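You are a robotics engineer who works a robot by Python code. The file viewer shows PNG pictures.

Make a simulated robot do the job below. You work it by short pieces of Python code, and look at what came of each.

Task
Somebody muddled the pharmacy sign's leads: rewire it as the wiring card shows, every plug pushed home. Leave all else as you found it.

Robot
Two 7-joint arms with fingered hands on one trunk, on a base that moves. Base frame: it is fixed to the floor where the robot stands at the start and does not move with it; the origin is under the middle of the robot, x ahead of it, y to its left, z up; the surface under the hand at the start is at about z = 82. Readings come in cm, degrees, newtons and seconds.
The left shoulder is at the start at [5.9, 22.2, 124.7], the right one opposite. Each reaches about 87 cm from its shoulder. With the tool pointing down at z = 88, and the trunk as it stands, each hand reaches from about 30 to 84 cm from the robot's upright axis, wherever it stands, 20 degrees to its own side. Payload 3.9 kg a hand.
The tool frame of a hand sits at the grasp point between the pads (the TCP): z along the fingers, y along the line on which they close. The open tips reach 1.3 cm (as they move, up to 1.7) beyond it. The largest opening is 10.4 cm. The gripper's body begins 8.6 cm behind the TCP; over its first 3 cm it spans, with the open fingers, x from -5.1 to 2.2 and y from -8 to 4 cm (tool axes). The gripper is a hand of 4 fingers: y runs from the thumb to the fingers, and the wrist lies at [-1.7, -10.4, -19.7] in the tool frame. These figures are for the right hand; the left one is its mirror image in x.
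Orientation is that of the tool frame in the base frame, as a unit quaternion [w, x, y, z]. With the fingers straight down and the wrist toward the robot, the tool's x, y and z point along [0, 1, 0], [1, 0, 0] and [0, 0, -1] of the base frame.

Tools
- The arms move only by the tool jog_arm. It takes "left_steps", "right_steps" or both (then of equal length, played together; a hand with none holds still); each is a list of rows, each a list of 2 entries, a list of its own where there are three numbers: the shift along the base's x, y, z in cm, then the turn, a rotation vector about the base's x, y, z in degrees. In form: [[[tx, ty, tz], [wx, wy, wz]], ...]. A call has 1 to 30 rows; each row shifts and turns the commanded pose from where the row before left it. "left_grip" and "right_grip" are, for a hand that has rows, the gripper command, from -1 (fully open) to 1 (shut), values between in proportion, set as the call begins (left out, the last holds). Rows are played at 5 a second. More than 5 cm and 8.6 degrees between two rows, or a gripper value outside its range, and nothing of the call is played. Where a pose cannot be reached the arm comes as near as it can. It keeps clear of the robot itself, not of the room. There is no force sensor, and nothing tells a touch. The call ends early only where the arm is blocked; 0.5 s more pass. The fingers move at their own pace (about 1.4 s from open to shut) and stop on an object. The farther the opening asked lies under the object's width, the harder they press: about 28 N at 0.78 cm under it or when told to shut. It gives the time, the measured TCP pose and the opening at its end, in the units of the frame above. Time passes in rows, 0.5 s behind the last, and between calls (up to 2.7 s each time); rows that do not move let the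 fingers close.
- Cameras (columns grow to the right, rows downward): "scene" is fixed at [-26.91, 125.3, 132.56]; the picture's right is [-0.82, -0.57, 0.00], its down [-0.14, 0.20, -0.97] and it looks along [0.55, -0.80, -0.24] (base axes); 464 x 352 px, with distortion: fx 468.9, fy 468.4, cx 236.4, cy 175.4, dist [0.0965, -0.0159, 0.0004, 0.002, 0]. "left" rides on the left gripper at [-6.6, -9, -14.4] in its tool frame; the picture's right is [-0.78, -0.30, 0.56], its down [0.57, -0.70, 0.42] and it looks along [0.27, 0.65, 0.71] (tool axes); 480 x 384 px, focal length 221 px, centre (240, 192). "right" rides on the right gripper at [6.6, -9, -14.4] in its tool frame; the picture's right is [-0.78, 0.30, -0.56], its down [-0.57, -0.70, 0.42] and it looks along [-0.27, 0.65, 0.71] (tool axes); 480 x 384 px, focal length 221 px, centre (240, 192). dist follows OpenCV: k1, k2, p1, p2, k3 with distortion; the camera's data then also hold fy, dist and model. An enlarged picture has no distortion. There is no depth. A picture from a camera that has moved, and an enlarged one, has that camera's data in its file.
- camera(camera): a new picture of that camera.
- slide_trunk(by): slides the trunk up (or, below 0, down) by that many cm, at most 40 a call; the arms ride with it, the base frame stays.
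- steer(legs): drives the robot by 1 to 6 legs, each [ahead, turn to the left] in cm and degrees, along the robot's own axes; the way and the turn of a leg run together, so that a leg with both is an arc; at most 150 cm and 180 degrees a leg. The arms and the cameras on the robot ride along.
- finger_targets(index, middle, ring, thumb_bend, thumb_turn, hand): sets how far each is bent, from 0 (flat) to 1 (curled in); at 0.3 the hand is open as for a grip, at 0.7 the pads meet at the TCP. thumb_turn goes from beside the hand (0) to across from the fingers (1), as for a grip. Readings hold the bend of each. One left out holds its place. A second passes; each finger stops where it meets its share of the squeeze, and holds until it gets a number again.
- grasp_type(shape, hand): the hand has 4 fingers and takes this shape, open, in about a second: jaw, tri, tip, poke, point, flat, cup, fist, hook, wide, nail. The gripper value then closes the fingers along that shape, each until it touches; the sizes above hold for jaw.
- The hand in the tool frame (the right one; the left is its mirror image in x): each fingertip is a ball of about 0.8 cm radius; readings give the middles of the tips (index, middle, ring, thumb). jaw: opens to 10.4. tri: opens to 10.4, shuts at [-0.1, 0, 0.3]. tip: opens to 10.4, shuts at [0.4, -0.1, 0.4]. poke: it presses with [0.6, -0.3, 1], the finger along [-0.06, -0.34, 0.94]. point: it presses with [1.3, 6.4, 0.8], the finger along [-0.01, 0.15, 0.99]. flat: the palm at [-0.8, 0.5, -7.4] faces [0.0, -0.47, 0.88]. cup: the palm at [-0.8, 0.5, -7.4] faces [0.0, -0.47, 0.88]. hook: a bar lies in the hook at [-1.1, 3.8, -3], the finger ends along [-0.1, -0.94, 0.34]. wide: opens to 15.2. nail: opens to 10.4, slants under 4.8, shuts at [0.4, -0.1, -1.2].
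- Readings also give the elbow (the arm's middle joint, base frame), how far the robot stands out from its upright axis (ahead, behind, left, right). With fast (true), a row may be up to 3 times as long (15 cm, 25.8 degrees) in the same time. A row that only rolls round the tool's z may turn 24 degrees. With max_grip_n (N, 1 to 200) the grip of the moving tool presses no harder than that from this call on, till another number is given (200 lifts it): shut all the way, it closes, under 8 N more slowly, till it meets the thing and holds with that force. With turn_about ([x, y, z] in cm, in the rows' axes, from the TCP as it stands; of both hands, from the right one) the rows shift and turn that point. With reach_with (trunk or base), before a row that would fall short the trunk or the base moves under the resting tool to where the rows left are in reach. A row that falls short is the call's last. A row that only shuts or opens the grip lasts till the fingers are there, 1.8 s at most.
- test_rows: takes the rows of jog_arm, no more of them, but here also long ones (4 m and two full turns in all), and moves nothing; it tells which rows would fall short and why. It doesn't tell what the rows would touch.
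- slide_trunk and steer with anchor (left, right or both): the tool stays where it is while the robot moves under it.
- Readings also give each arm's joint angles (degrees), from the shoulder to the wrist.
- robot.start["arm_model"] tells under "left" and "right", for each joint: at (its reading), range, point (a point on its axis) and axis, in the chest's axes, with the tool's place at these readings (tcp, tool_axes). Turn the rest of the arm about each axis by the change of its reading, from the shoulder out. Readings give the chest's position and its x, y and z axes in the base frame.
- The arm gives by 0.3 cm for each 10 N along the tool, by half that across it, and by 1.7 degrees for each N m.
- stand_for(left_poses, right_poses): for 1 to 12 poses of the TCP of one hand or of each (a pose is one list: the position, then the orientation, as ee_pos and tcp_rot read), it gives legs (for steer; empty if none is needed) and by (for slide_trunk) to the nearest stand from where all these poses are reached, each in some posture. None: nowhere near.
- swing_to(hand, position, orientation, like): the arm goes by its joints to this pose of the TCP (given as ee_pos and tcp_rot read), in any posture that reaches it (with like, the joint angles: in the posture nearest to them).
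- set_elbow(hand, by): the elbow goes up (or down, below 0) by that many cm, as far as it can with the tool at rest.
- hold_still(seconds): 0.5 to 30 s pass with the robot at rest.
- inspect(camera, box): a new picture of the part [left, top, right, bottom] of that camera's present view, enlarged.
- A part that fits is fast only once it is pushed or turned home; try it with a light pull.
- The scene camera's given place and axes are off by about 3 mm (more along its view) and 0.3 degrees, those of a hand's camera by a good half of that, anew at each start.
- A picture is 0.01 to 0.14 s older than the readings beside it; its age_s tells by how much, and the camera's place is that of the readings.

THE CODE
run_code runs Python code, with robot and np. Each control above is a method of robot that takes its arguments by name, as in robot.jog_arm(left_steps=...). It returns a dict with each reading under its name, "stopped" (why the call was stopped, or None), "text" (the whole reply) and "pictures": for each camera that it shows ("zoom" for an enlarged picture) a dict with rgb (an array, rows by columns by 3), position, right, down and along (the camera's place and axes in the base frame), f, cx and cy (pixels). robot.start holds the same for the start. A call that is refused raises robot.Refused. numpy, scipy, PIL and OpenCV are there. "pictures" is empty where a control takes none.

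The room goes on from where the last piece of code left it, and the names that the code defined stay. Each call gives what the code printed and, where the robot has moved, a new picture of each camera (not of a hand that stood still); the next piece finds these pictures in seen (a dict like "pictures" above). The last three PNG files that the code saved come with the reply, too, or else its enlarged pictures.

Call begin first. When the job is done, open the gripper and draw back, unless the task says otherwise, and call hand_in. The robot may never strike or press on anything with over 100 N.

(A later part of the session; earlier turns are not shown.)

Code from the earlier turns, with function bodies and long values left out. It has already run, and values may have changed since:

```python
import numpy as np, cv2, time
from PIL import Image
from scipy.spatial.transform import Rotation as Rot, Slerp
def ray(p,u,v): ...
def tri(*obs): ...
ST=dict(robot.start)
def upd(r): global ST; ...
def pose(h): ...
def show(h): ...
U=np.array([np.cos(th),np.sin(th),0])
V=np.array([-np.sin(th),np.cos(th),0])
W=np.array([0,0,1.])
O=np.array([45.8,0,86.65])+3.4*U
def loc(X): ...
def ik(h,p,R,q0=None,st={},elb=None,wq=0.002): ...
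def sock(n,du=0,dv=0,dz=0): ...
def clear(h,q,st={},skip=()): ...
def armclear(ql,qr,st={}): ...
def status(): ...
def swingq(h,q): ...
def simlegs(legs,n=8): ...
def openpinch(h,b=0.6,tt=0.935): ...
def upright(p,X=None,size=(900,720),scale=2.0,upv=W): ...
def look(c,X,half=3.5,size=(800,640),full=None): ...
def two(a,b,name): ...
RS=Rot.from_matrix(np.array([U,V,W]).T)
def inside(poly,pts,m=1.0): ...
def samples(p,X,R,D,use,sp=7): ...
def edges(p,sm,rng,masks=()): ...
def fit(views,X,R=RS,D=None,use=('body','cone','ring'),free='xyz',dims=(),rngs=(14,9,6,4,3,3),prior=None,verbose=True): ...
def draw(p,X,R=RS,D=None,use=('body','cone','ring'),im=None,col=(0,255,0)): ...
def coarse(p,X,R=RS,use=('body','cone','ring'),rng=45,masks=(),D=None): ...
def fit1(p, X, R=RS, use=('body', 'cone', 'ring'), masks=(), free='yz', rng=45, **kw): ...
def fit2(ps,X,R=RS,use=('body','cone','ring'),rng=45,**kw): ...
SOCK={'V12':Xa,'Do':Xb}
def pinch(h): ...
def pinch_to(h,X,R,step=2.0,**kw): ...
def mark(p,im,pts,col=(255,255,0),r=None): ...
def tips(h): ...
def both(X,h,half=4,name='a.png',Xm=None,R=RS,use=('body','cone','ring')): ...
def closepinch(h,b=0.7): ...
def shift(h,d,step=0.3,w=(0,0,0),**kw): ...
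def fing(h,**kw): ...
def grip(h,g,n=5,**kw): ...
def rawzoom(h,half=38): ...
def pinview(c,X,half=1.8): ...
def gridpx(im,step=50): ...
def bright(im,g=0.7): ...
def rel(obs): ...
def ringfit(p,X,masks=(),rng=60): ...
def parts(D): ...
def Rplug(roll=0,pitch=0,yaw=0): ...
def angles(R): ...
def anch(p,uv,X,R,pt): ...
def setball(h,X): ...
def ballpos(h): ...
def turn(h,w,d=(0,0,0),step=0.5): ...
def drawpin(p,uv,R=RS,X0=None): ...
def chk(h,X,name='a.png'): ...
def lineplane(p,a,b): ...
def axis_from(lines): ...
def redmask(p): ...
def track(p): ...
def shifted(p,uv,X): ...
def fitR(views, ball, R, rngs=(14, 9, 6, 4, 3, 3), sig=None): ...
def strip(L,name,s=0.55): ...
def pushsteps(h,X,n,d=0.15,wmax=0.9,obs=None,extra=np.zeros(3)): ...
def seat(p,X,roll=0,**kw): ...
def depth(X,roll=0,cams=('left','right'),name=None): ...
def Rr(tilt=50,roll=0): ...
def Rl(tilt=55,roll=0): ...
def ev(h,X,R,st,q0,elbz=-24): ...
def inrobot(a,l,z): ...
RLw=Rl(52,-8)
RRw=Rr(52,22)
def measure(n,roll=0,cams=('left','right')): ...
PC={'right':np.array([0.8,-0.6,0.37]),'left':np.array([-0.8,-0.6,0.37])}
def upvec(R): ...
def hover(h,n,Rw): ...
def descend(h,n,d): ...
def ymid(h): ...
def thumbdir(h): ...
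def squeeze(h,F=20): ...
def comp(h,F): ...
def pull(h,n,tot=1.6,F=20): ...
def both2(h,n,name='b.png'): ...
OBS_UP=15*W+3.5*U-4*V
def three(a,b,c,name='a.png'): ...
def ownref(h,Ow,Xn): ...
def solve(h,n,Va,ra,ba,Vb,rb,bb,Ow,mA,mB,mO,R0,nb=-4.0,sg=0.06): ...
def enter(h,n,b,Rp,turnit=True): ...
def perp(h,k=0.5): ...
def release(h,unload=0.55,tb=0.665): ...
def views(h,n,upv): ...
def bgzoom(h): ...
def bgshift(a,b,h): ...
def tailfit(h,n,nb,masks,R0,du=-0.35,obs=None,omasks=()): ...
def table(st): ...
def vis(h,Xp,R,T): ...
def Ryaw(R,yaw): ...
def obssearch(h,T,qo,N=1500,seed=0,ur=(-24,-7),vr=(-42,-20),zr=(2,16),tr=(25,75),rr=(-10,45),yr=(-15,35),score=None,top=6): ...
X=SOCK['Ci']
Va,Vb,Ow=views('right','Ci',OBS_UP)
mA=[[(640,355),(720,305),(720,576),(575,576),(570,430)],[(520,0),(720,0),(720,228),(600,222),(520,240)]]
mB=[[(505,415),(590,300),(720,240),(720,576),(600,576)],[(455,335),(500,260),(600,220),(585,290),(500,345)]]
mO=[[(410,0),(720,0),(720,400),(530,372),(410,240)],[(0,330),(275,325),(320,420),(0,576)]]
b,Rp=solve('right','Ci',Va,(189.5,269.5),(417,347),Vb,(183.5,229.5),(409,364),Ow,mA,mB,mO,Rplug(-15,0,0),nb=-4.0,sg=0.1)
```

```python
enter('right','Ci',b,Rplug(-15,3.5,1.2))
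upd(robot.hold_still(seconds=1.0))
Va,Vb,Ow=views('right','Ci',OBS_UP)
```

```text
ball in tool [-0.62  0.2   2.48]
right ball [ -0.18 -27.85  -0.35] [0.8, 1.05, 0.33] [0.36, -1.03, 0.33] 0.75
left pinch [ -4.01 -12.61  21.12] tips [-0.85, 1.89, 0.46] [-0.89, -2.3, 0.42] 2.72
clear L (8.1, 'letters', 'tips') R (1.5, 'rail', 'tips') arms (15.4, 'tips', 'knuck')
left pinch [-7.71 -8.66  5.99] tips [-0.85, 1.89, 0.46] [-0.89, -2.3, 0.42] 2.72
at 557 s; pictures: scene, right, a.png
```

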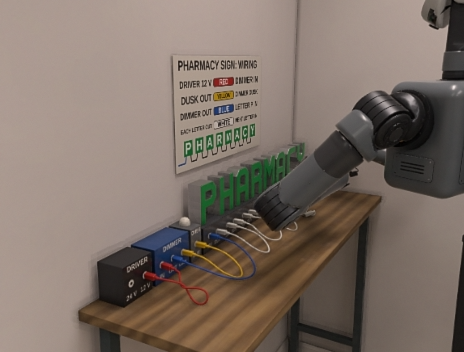

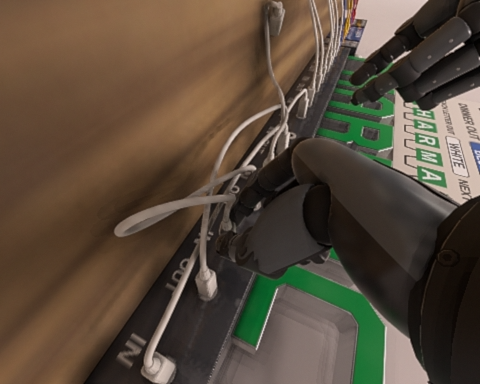

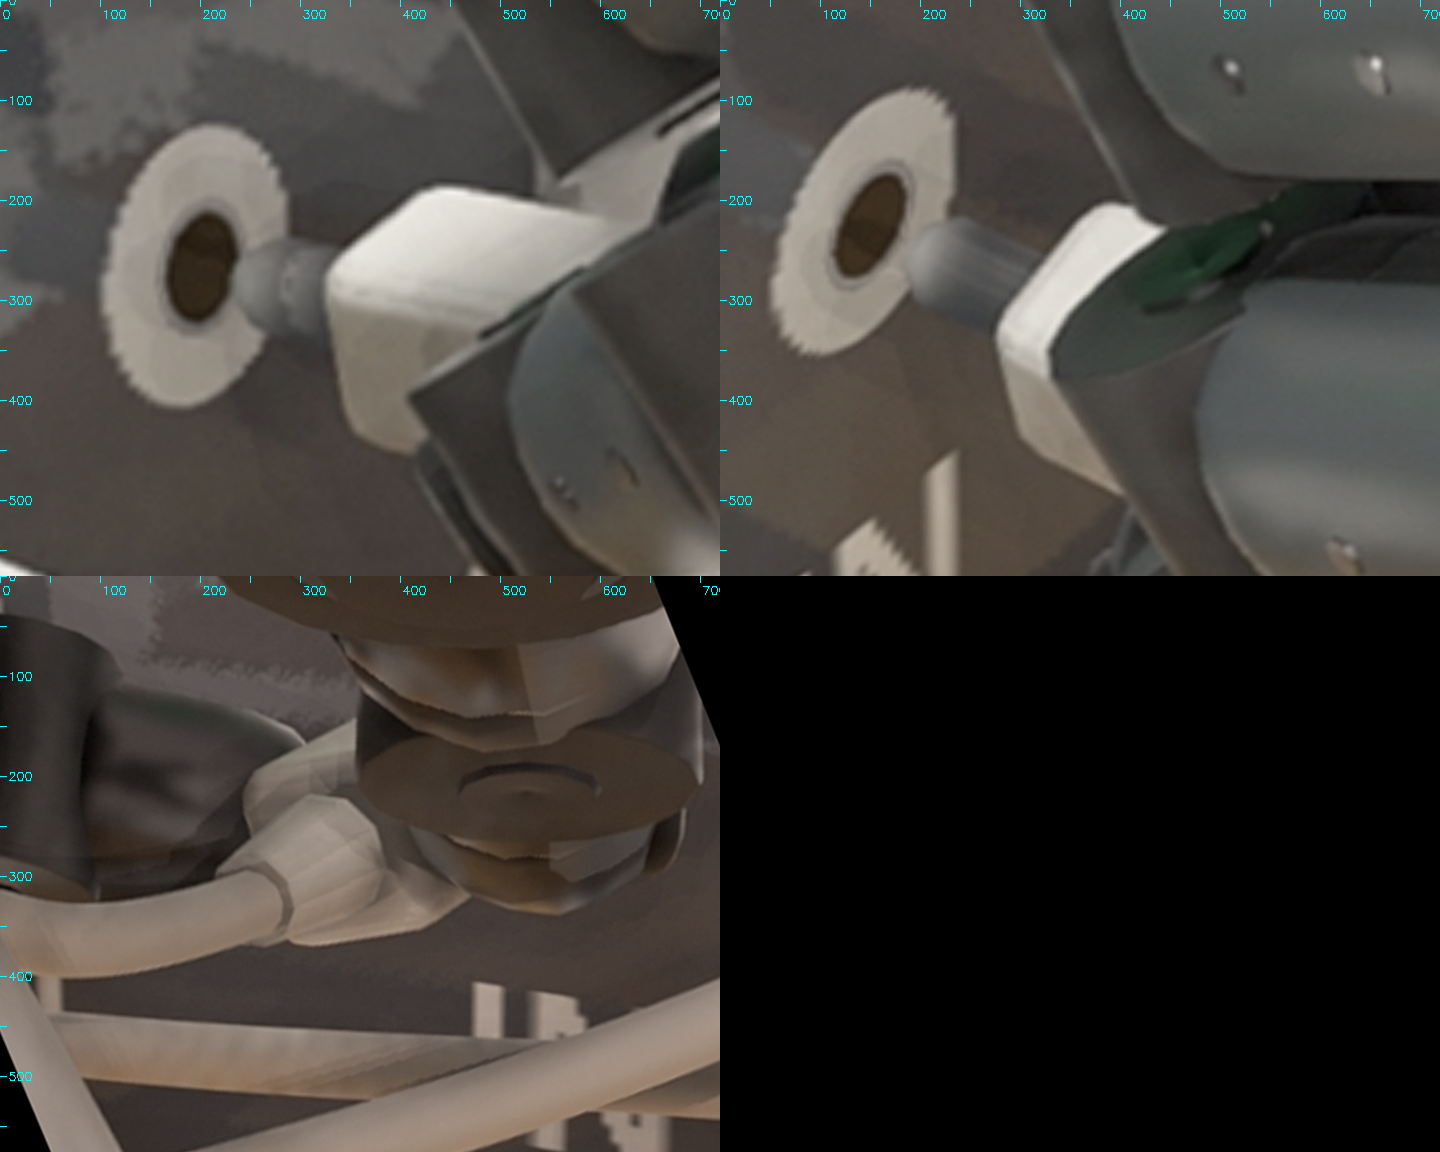

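```python
mA=[[(475,330),(600,215),(520,190),(520,0),(720,0),(720,576),(410,576),(403,395)]]
mB=[[(322,355),(440,222),(400,195),(300,0),(720,0),(720,576),(400,576),(395,495)]]
mO=[[(352,0),(720,0),(720,360),(475,325),(352,200)],[(0,300),(225,285),(270,380),(0,576)]]
b,Rp=solve('right','Ci',Va,(195.5,266),(281,286),Vb,(143,221.5),(233,265),Ow,mA,mB,mO,Rplug(-15,0,0.5),nb=-4.0,sg=0.1)
print(RS.inv().apply(b-SOCK['Ci']-0.2*U))
```

```text
res [0.01, 0.01]
ball-ring [-0.62 -0.02 -0.02]
fit loc [  0.46 -31.6   -0.2 ] rot [0. 0. 0.] n 85 med 0.87 {}
own camera correction [ 0.01 -0.02  0.01]
ball moved [0.05 0.02 0.01] {'yaw': np.float64(1.7), 'pitch_down': np.float64(-1.3)} roll -15.2 shifts [[-0.0, 0.01], [-0.01, -0.01], [-0.05, -0.01]] med 0.51
[-0.57 -0.   -0.01]
at 557 s; pictures: a.png
```

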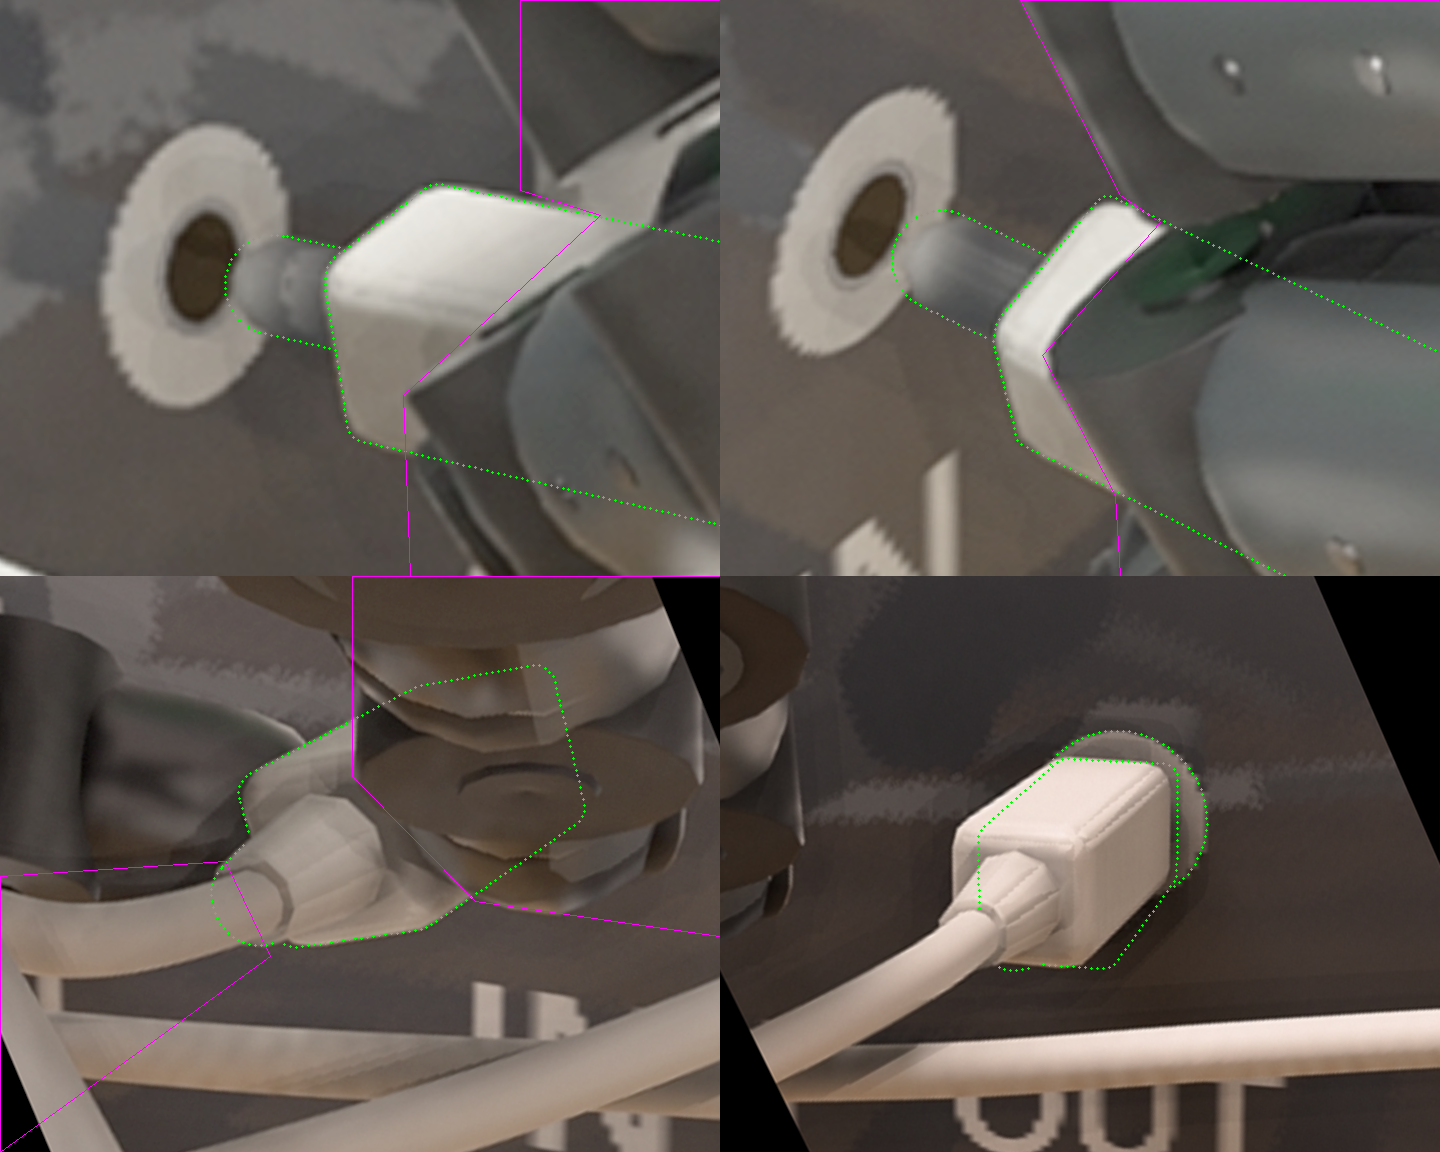

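```python
X=SOCK['Ci']
shift('right',0.63*U,0.1); L=[pinview('left',X-0.6*U)]
L+=pushsteps('right',X,3,extra=0.15*perp('right',0.3)+0.012*V)
L+=pushsteps('right',X,3)
strip(L,'a.png')
```

```text
right pinch [ -2.13 -28.5   -0.11] tips [0.8, 1.05, 0.33] [0.36, -1.03, 0.33] 0.75
0 [ -2.04 -28.48  -0.04] 0.75 0.69 0.68 [0.8, 1.05, 0.33] [0.46, -1.09, 0.27]
1 [ -1.94 -28.44  -0.1 ] 0.74 0.69 0.68 [0.8, 1.05, 0.33] [0.46, -1.09, 0.27]
2 [ -1.87 -28.42  -0.12] 0.74 0.69 0.68 [0.8, 1.05, 0.33] [0.46, -1.09, 0.27]
0 [ -1.75 -28.33  -0.24] 0.74 0.69 0.68 [0.8, 1.05, 0.33] [0.46, -1.09, 0.27]
1 [ -1.53 -28.37  -0.06] 0.74 0.69 0.68 [0.83, 1.14, 0.3] [0.5, -1.13, 0.23]
2 [ -1.45 -28.2   -0.26] 0.74 0.69 0.68 [0.83, 1.14, 0.3] [0.5, -1.13, 0.23]
at 563 s; pictures: scene, right, a.png
```

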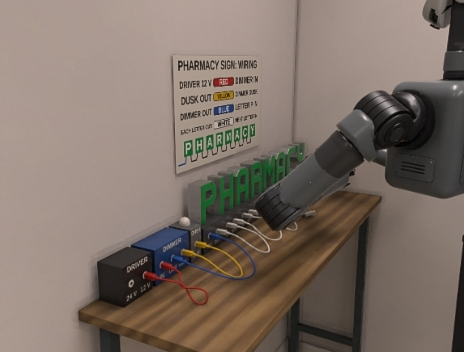

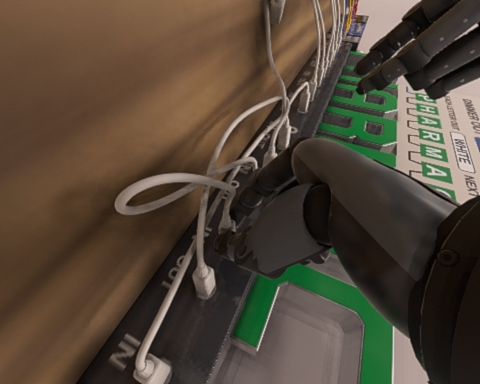

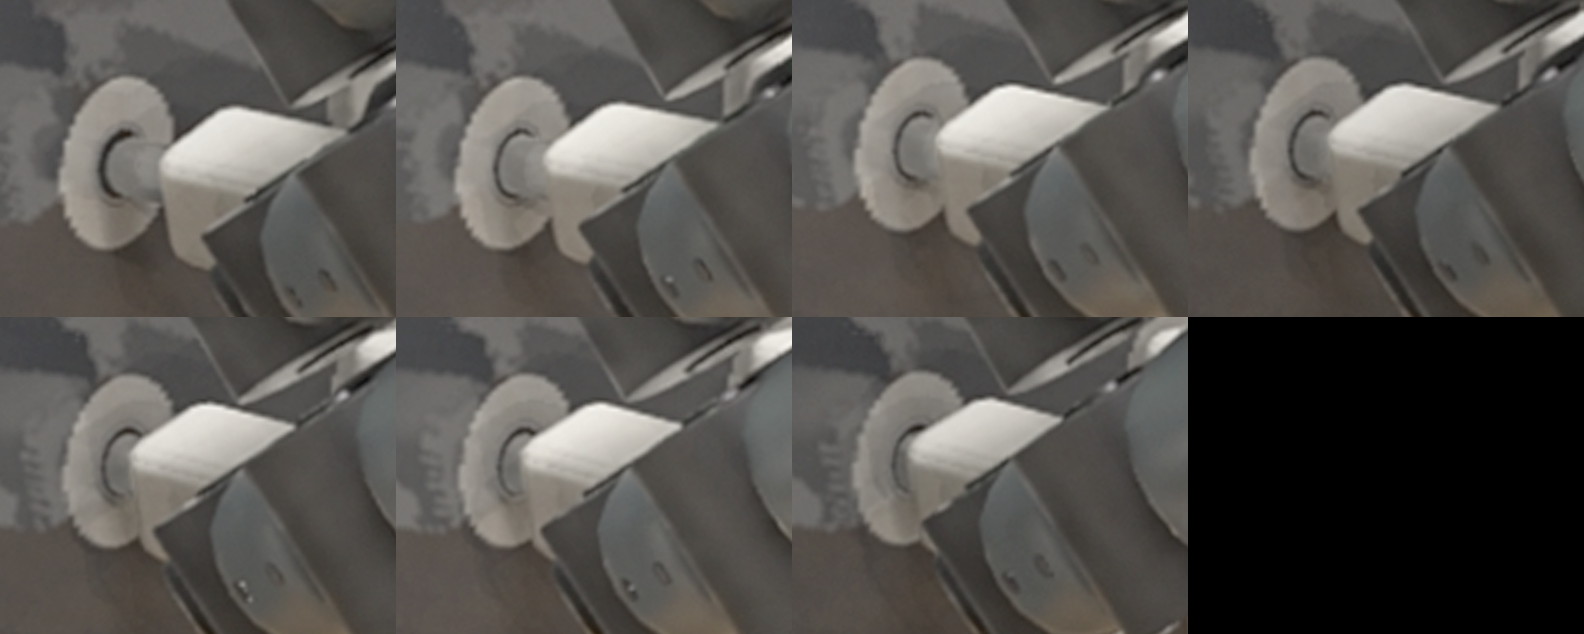

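```python
L=pushsteps('right',X,4)
strip(L,'a.png')
```

```text
0 [ -1.24 -28.32  -0.03] 0.74 0.69 0.68 [0.83, 1.14, 0.3] [0.6, -1.04, 0.16]
1 [ -1.29 -28.35  -0.18] 0.74 0.69 0.68 [0.83, 1.14, 0.3] [0.6, -1.04, 0.16]
2 [ -1.21 -28.43  -0.1 ] 0.73 0.69 0.68 [0.83, 1.14, 0.3] [0.6, -1.04, 0.16]
3 [ -1.19 -28.45  -0.12] 0.73 0.69 0.68 [0.83, 1.14, 0.3] [0.6, -1.04, 0.16]
at 565 s; pictures: scene, right, a.png
```

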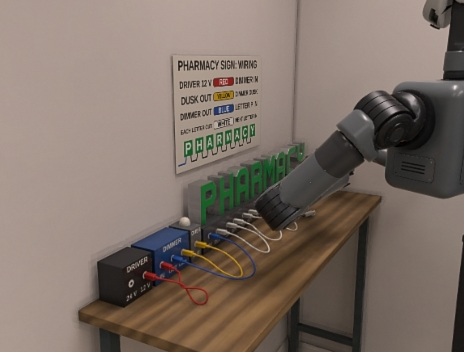

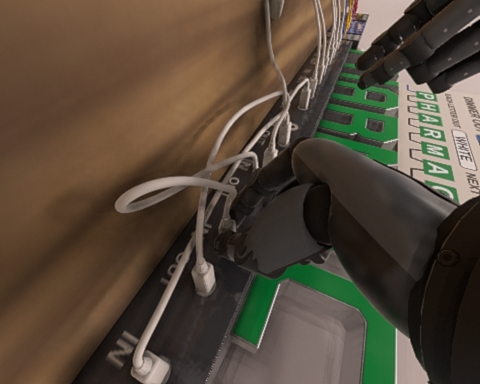

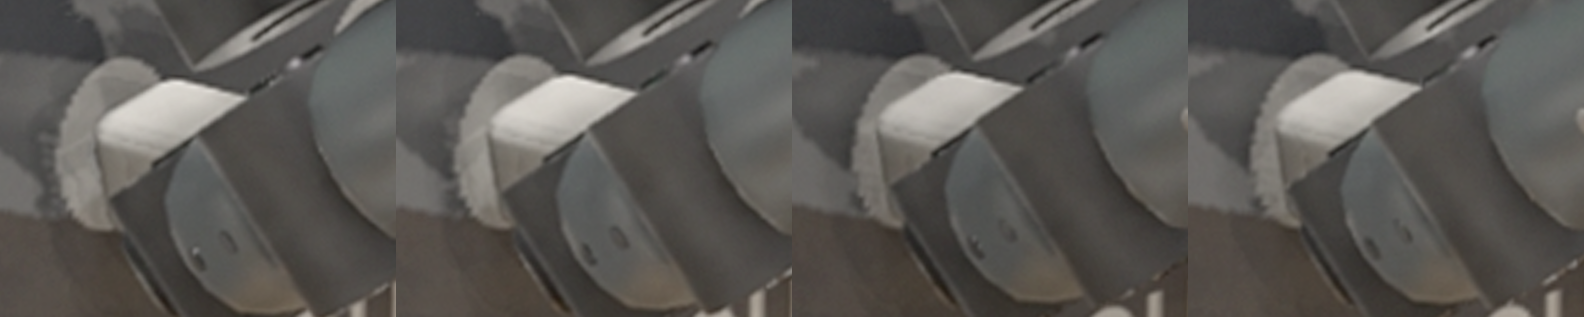

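```python
release('right',unload=0.65)
pinch_to('right',O-9*U-29*V+7*W,Rr(50,18),step=1.5); status()
upd(robot.hold_still(seconds=0.5))
ims=depth(SOCK['Ci'],-15,name='Ci')+depth(SOCK['Co'],0,name='Co')
Image.fromarray(np.vstack([np.hstack(ims[:2]),np.hstack(ims[2:])])).save('a.png')
```

```text
right pinch [ -1.27 -28.45  -0.01] tips [0.83, 1.14, 0.3] [0.52, -1.15, 0.21] 0.74
{'index': 0.61, 'thumb_bend': 0.665} [0.61, 0.95, 0.97, 0.66, 0.95] [0.96, 2.0, 0.48] [1.02, -1.58, 0.46] 2.04 pinch [ -1.25 -28.46  -0.02]
right pinch [ -1.58 -28.06   0.17] tips [0.96, 2.0, 0.48] [0.88, -1.72, 0.27] 2.05
right pinch [ -3.13 -27.74   3.33] tips [0.96, 2.0, 0.48] [0.91, -1.56, 0.34] 1.96
clear L (7.0, 'rail', 'tips') R (8.1, 'rail', 'tips') arms (7.1, 'knuck', 'knuck')
res [0.01, 0.01]
Ci middle of body from ring [-1.51  0.05  0.  ]
res [0.004, 0.004]
Co middle of body from ring [-1.49  0.09 -0.02]
at 572 s; pictures: scene, right, a.png
```

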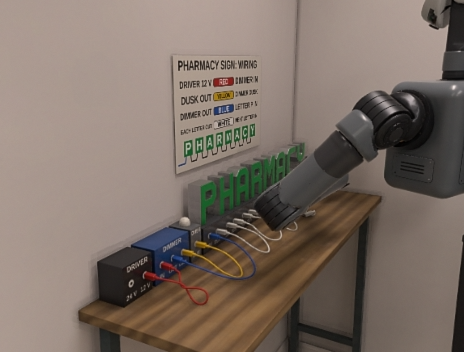

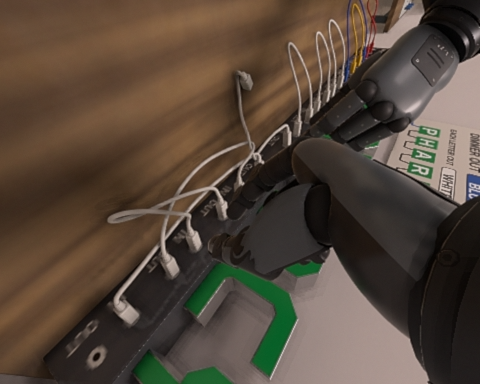

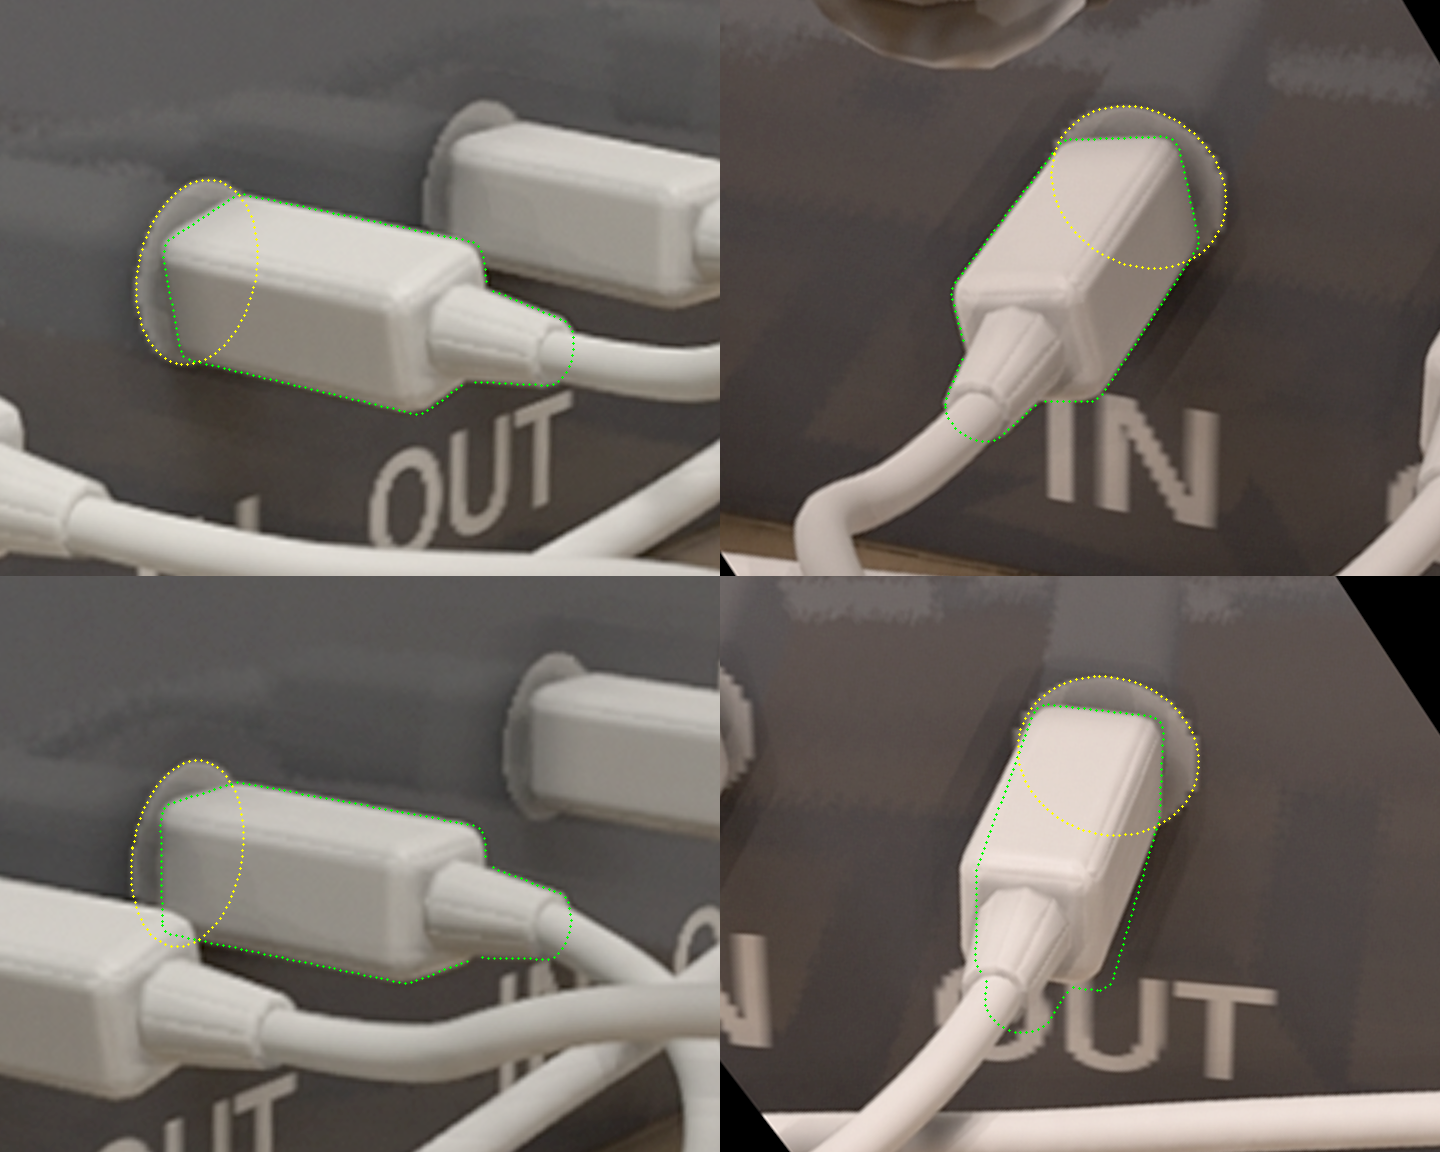

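```python
pinch_to('left',O-9*U+5*V+7*W,RLw,step=2.5)
pinch_to('right',O-11*U-22*V+8*W,Rr(52,5),step=2); status()
upd(robot.hold_still(seconds=0.5))
T=O-6*U-11*V-1.5*W
A_=look('left',T,9,size=(1200,900)); B_=look('right',T,9,size=(1200,900))
Image.fromarray(gridpx(bright(A_['rgb'],0.9))).save('a.png'); Image.fromarray(gridpx(bright(B_['rgb'],0.9))).save('b.png')
```

```text
clear L (8.1, 'rail', 'tips') R (10.6, 'rail', 'tips') arms (15.0, 'knuck', 'knuck')
at 576 s; pictures: scene, right, left, a.png, b.png
```

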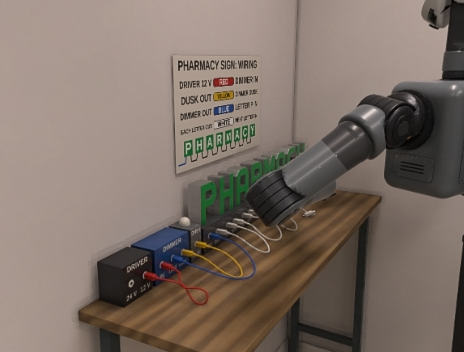

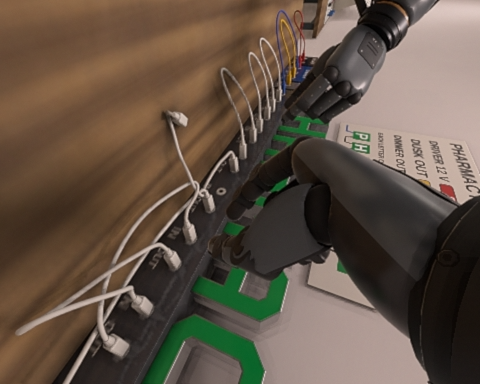

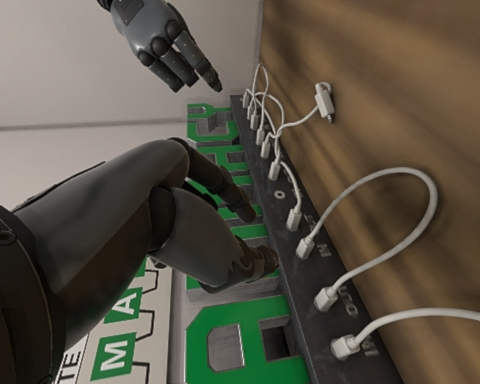

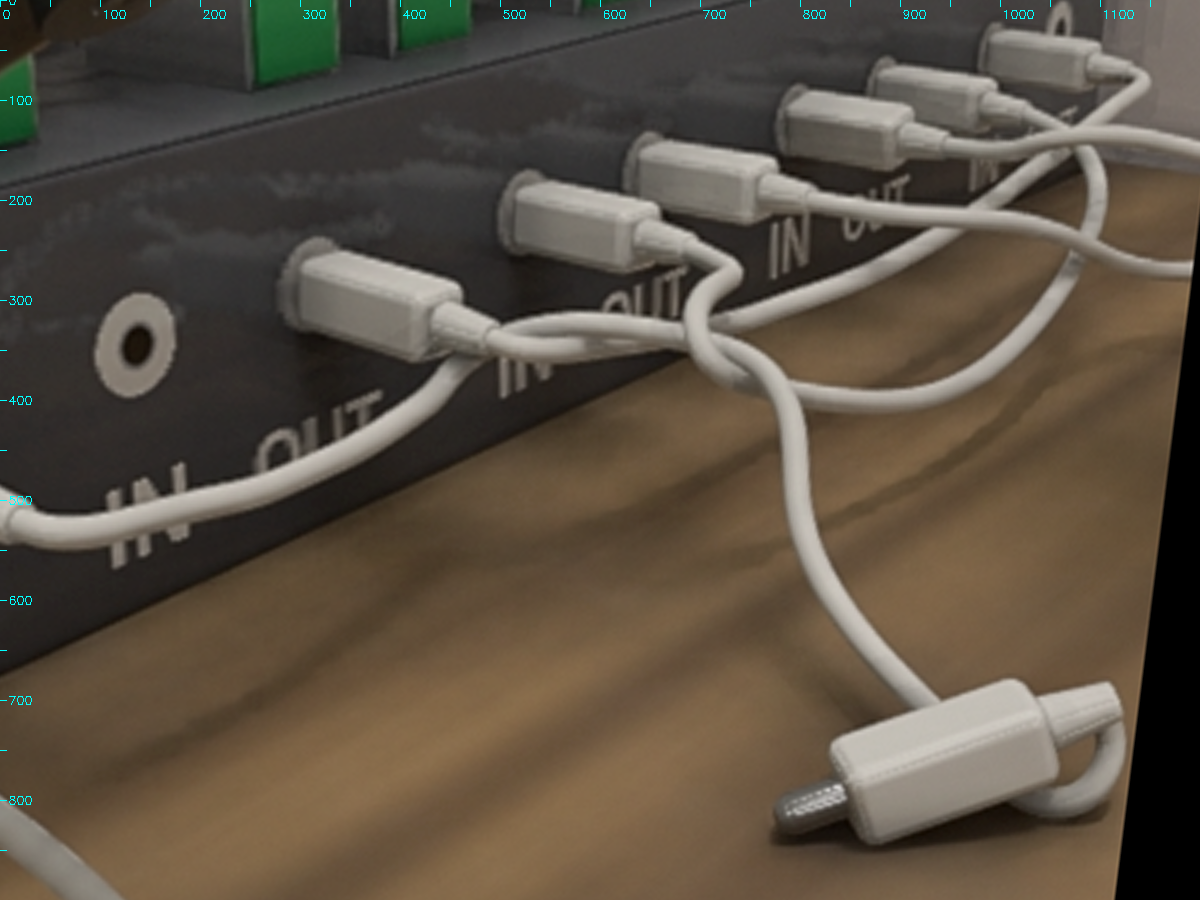

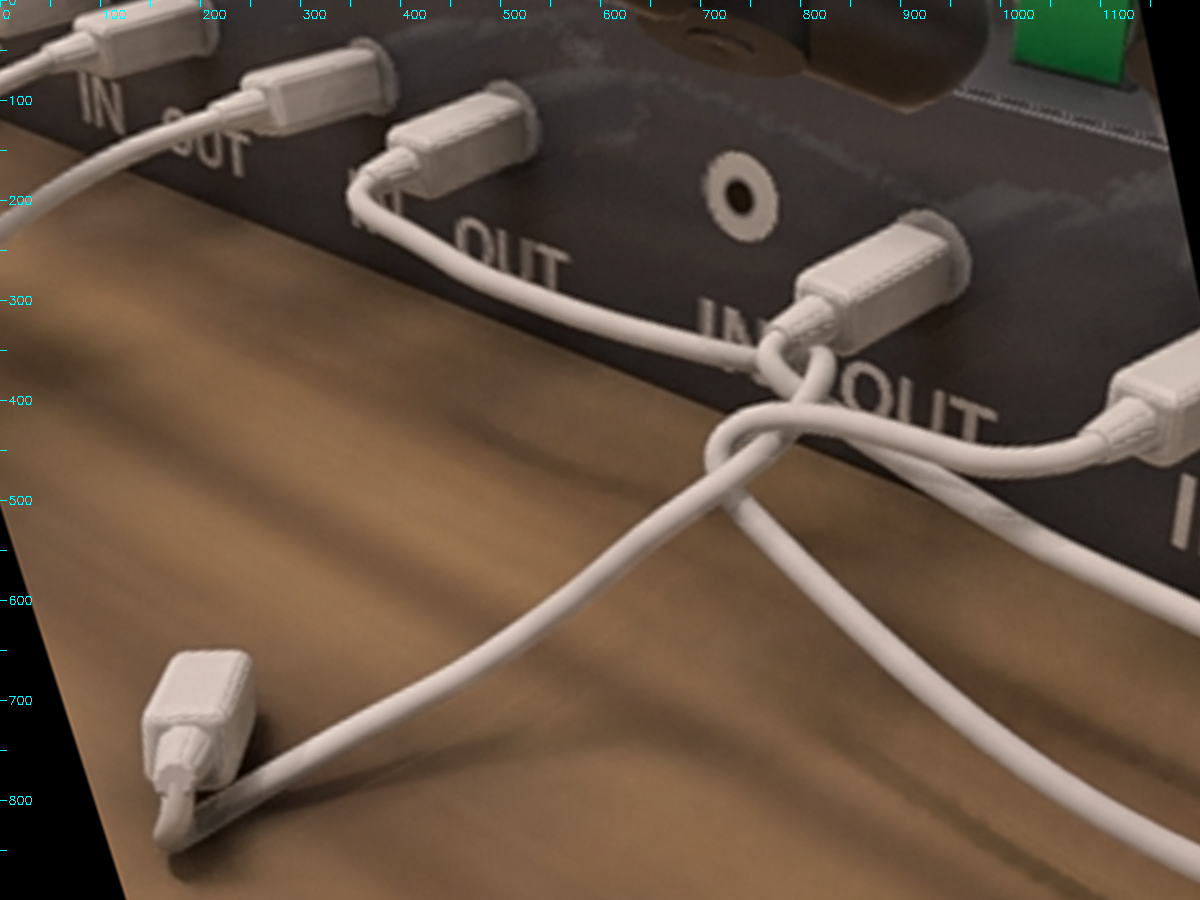

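```python
def curve3(pa,A,pb,B):
    B=np.array(B,float); t=np.linspace(0,len(B)-1,200); Bd=np.stack([np.interp(t,np.arange(len(B)),B[:,i]) for i in (0,1)],1); out=[]
    for a in A:
        best=min(((tri((pa,*a),(pb,*b))) for b in Bd),key=lambda r:np.max(r[1])); out.append(best[0]); print(a,loc(best[0]),best[1])
    return out
curve3(A_,[(100,527),(200,503),(300,470),(400,420)],B_,[(360,195),(400,228),(450,262),(500,288),(600,325),(700,350),(755,360)])
for uu in (-3.5,-4,-4.5):
    f=lambda p,uv:(lambda o,d:loc(o+d*((O+uu*U-o)@U)/(d@U)))(*ray(p,*uv))
    print(uu,[f(A_,a)[1:].round(1).tolist() for a in [(100,527),(200,503),(300,470),(400,420)]],[f(B_,a)[1:].round(1).tolist() for a in [(400,228),(500,288),(600,325),(700,350)]])
def Rstd(tilt=25,roll=0,yaw=0):
    R0=Rot.from_matrix(np.stack([V,U,-W],1))
    return Rot.from_rotvec(W*np.radians(yaw))*Rot.from_rotvec(U*np.radians(roll))*Rot.from_rotvec(-V*np.radians(tilt))*R0
for yaw in (0,-20,-35):
  R_=Rstd(25,10,yaw); q=np.array(ST['left_joint angles'])
  for P in [(-9,0,8),(-4,-8,-1.2),(-21,-3,-2.5)]:
    q,e,pts=ik('left',O+RS.apply(P)-R_.apply(PC['left']),R_,q); print(yaw,P,q.round(0),round(e,2),pts[3].round(0),clear('left',q),armclear(q,ST['right_joint angles']))
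```

```text
(100, 527) [-3.24 -3.69 -0.92] [0. 0.]
(200, 503) [-3.39 -5.33 -1.09] [0. 0.]
(300, 470) [-2.78 -7.88 -1.54] [0.03 0.03]
(400, 420) [-3.86 -8.92 -0.84] [0.03 0.03]
-3.5 [[-3.5, -0.8], [-5.2, -1.0], [-7.2, -1.2], [-9.3, -1.1]] [[-3.8, -0.7], [-6.3, -1.1], [-8.6, -1.0], [-10.8, -0.8]]
-4 [[-3.1, -0.5], [-4.8, -0.8], [-6.7, -0.9], [-8.8, -0.8]] [[-4.3, -0.4], [-6.8, -0.8], [-9.1, -0.7], [-11.2, -0.5]]
-4.5 [[-2.6, -0.2], [-4.3, -0.5], [-6.2, -0.6], [-8.2, -0.5]] [[-4.9, -0.1], [-7.3, -0.5], [-9.6, -0.4], [-11.6, -0.1]]
0 (-9, 0, 8) [  14.   12.  -50.  116.  -44. -101.   58.] 0.0 [14. 27. 93.] (3.3, 'table', 'upper') (7.1, 'cam', 'knuck')
0 (-4, -8, -1.2) [ 22.   6. -51.  87. -42. -89.  72.] 0.0 [16. 22. 94.] (1.0, 'rail', 'curl') (1.4, 'cam', 'knuck')
0 (-21, -3, -2.5) [   5.   10.  -69.  105.  -55. -103.   77.] 0.0 [ 8. 27. 91.] (1.6, 'table', 'tips') (12.4, 'knuck', 'knuck')
-20 (-9, 0, 8) [ 10.  24. -48. 127. -32. -85.  50.] 0.0 [14. 33. 94.] (4.0, 'table', 'upper') (12.5, 'cam', 'knuck')
-20 (-4, -8, -1.2) [ 18.  17. -51.  99. -34. -72.  62.] 0.0 [17. 28. 94.] (0.2, 'rail', 'curl') (5.2, 'cam', 'knuck')
-20 (-21, -3, -2.5) [  1.  21. -69. 116. -53. -84.  69.] 0.0 [ 8. 33. 92.] (1.6, 'table', 'tips') (12.7, 'knuck', 'knuck')
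-35 (-9, 0, 8) [  8.  35. -45. 133. -20. -72.  45.] 0.0 [14. 38. 96.] (5.8, 'table', 'upper') (13.9, 'knuck', 'knuck')
-35 (-4, -8, -1.2) [ 16.  24. -50. 104. -25. -58.  53.] 0.0 [17. 32. 94.] (-0.3, 'rail', 'curl') (8.6, 'cam', 'knuck')
-35 (-21, -3, -2.5) [ -3.  29. -65. 122. -48. -68.  61.] 0.0 [ 8. 37. 93.] (1.6, 'table', 'tips') (12.8, 'knuck', 'knuck')
at 576 s; pictures: none, as the robot has not moved
```

```python
Rh=Rstd(30,12,-15)
pinch_to('right',O-11*U-26*V+7*W,Rr(52,5),step=2)
pinch_to('left',O-13*U+2*V+10*W,RLw,step=2)
r=pinch_to('left',O-12*U-4*V+9*W,Rh,step=1.5); status(); show('left')
fing('left',thumb_turn=0.1,thumb_bend=0.3,index=0.68); print(ST['left_fingertips'])
a=look('right',pinch('left')+3*W,9,size=(1000,800)); Image.fromarray(mark(a,bright(a['rgb'],0.7),[pose('left')[0]+pose('left')[1].apply(t) for t in ST['left_fingertips']],r=0.8)).save('a.png')
```

```text
clear L (4.2, 'table', 'upper') R (8.7, 'side', 'fore') arms (13.0, 'knuck', 'knuck')
left [38.28 -3.91 96.14] axes [[0.158, 0.965, 0.21], [0.842, -0.243, 0.482], [0.516, 0.101, -0.851]] w 2.72 j [8.1, 10.1, -52.9, 119.0, -49.4, -87.1, 48.2] elb [10.4, 26.72, 91.57]
{'thumb_turn': 0.1, 'thumb_bend': 0.3, 'index': 0.68} [0.67, 0.95, 0.97, 0.31, 0.62] [-0.78, 1.01, 0.35] [-5.39, -6.11, -1.09] 7.12 pinch [-11.73  -3.7    8.72]
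[[-0.78, 1.01, 0.35], [1.01, -1.1, -4.79], [2.89, -1.17, -5.68], [-5.39, -6.11, -1.09]]
at 582 s; pictures: scene, right, left, a.png
```

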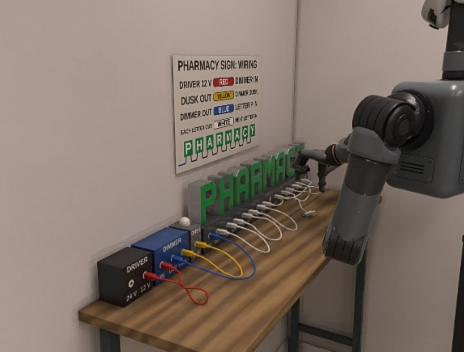

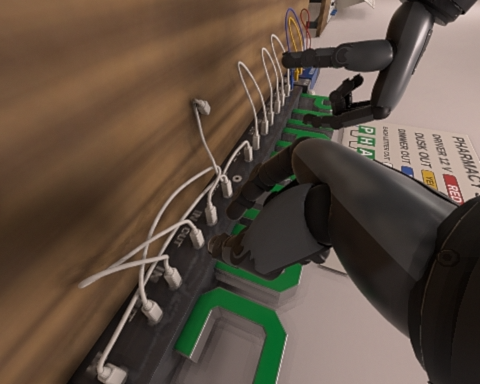

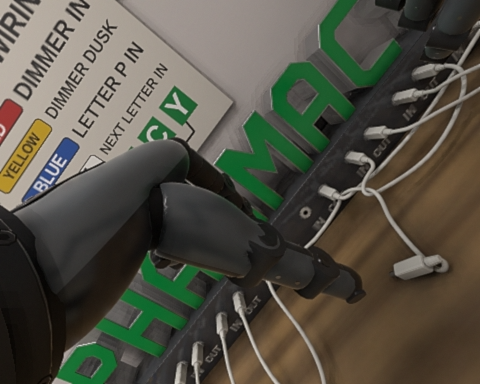

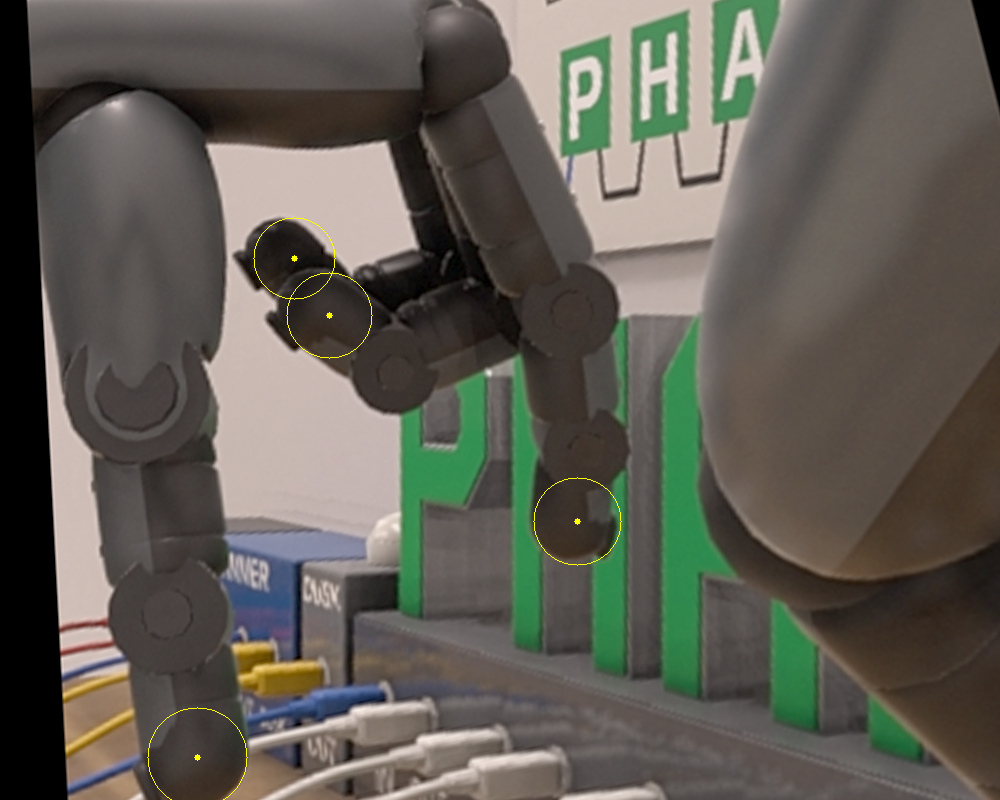

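```python
fing('left',thumb_turn=0.1,thumb_bend=0.45,index=0.7); print(ST['left_fingertips'])
r=upd(robot.set_elbow(hand='left',by=4)); 
Rh=Rstd(17,12,-10)
r=pinch_to('left',O-11*U-6*V+8*W,Rh,step=1.5); status(); show('left')
def tipsw(h): p,R=pose(h); return [p+R.apply(t) for t in ST[h+'_fingertips']]
print([loc(t) for t in tipsw('left')])
a=look('right',pinch('left')+3*W,9,size=(1000,800)); Image.fromarray(mark(a,bright(a['rgb'],0.7),tipsw('left'),r=0.8)).save('a.png')
```

```text
{'thumb_turn': 0.1, 'thumb_bend': 0.45, 'index': 0.7} [0.7, 0.95, 0.97, 0.4, 0.22] [-0.7, 0.79, 0.34] [-9.37, -2.58, -4.45] 9.01 pinch [-11.73  -3.7    8.72]
[[-0.7, 0.79, 0.34], [1.01, -1.1, -4.79], [2.89, -1.17, -5.68], [-9.37, -2.58, -4.45]]
clear L (5.0, 'table', 'upper') R (8.7, 'side', 'fore') arms (8.4, 'cam', 'knuck')
left [39.26 -6.18 95.44] axes [[0.078, 0.976, 0.205], [0.947, -0.136, 0.289], [0.31, 0.172, -0.935]] w 10.06 j [26.8, 12.2, -55.3, 112.6, -27.4, -107.3, 58.7] elb [19.27, 23.96, 95.05]
[array([-9.78, -6.33,  8.56]), array([-12.91,  -4.98,  13.16]), array([-12.95,  -3.28,  14.36]), array([-15.97, -15.57,  11.8 ])]
at 585 s; pictures: scene, left, a.png
```

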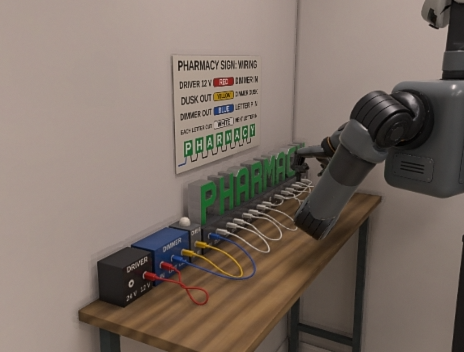

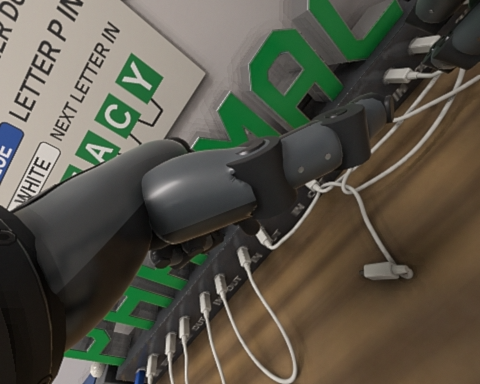

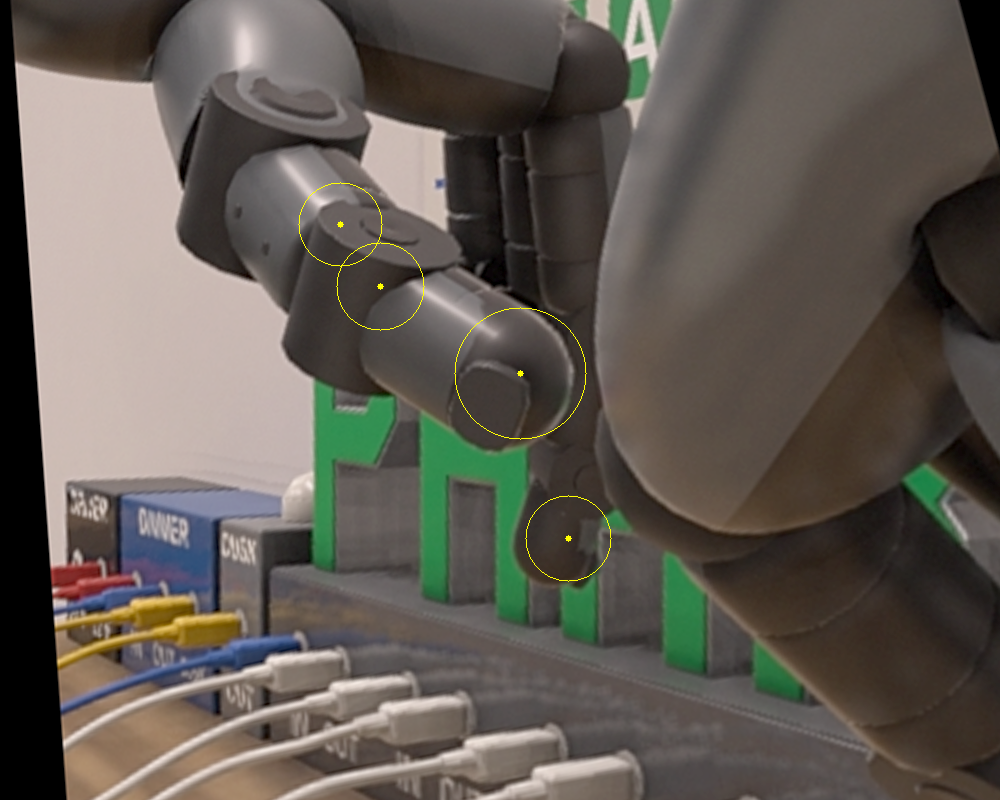

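```python
fing('left',thumb_bend=0.95); fing('left',thumb_bend=0.95); print(ST['left_fingertips'])
Rh=Rstd(22,10,-10)
r=pinch_to('left',O-9*U-7*V+6*W,Rh,step=1.5); status(); show('left')
print([loc(t) for t in tipsw('left')])
a=look('right',pinch('left')+1*W,9,size=(1000,800)); Image.fromarray(mark(a,bright(a['rgb'],0.7),tipsw('left'),r=0.8)).save('a.png')
```

```text
{'thumb_bend': 0.95} [0.7, 0.95, 0.97, 0.97, 0.11] [-0.7, 0.79, 0.34] [-5.06, 3.8, -4.73] 5.93 pinch [-11.08  -6.1    8.09]
{'thumb_bend': 0.95} [0.7, 0.95, 0.97, 0.95, 0.1] [-0.7, 0.79, 0.34] [-4.89, 3.84, -4.75] 5.88 pinch [-11.08  -6.11   8.09]
[[-0.7, 0.79, 0.34], [1.01, -1.1, -4.79], [2.89, -1.17, -5.68], [-4.89, 3.84, -4.75]]
clear L (4.8, 'table', 'upper') R (8.7, 'side', 'fore') arms (6.6, 'cam', 'knuck')
left [41.6  -6.88 93.4 ] axes [[0.07, 0.982, 0.175], [0.921, -0.131, 0.368], [0.384, 0.135, -0.913]] w 5.88 j [25.6, 14.7, -56.2, 108.7, -30.0, -99.0, 63.8] elb [19.04, 25.06, 95.19]
[array([-7.51, -7.27,  6.61]), array([-10.96,  -5.69,  10.9 ]), array([-11.07,  -3.94,  12.01]), array([ -7.45, -12.5 ,  11.65])]
at 589 s; pictures: scene, left, a.png
```

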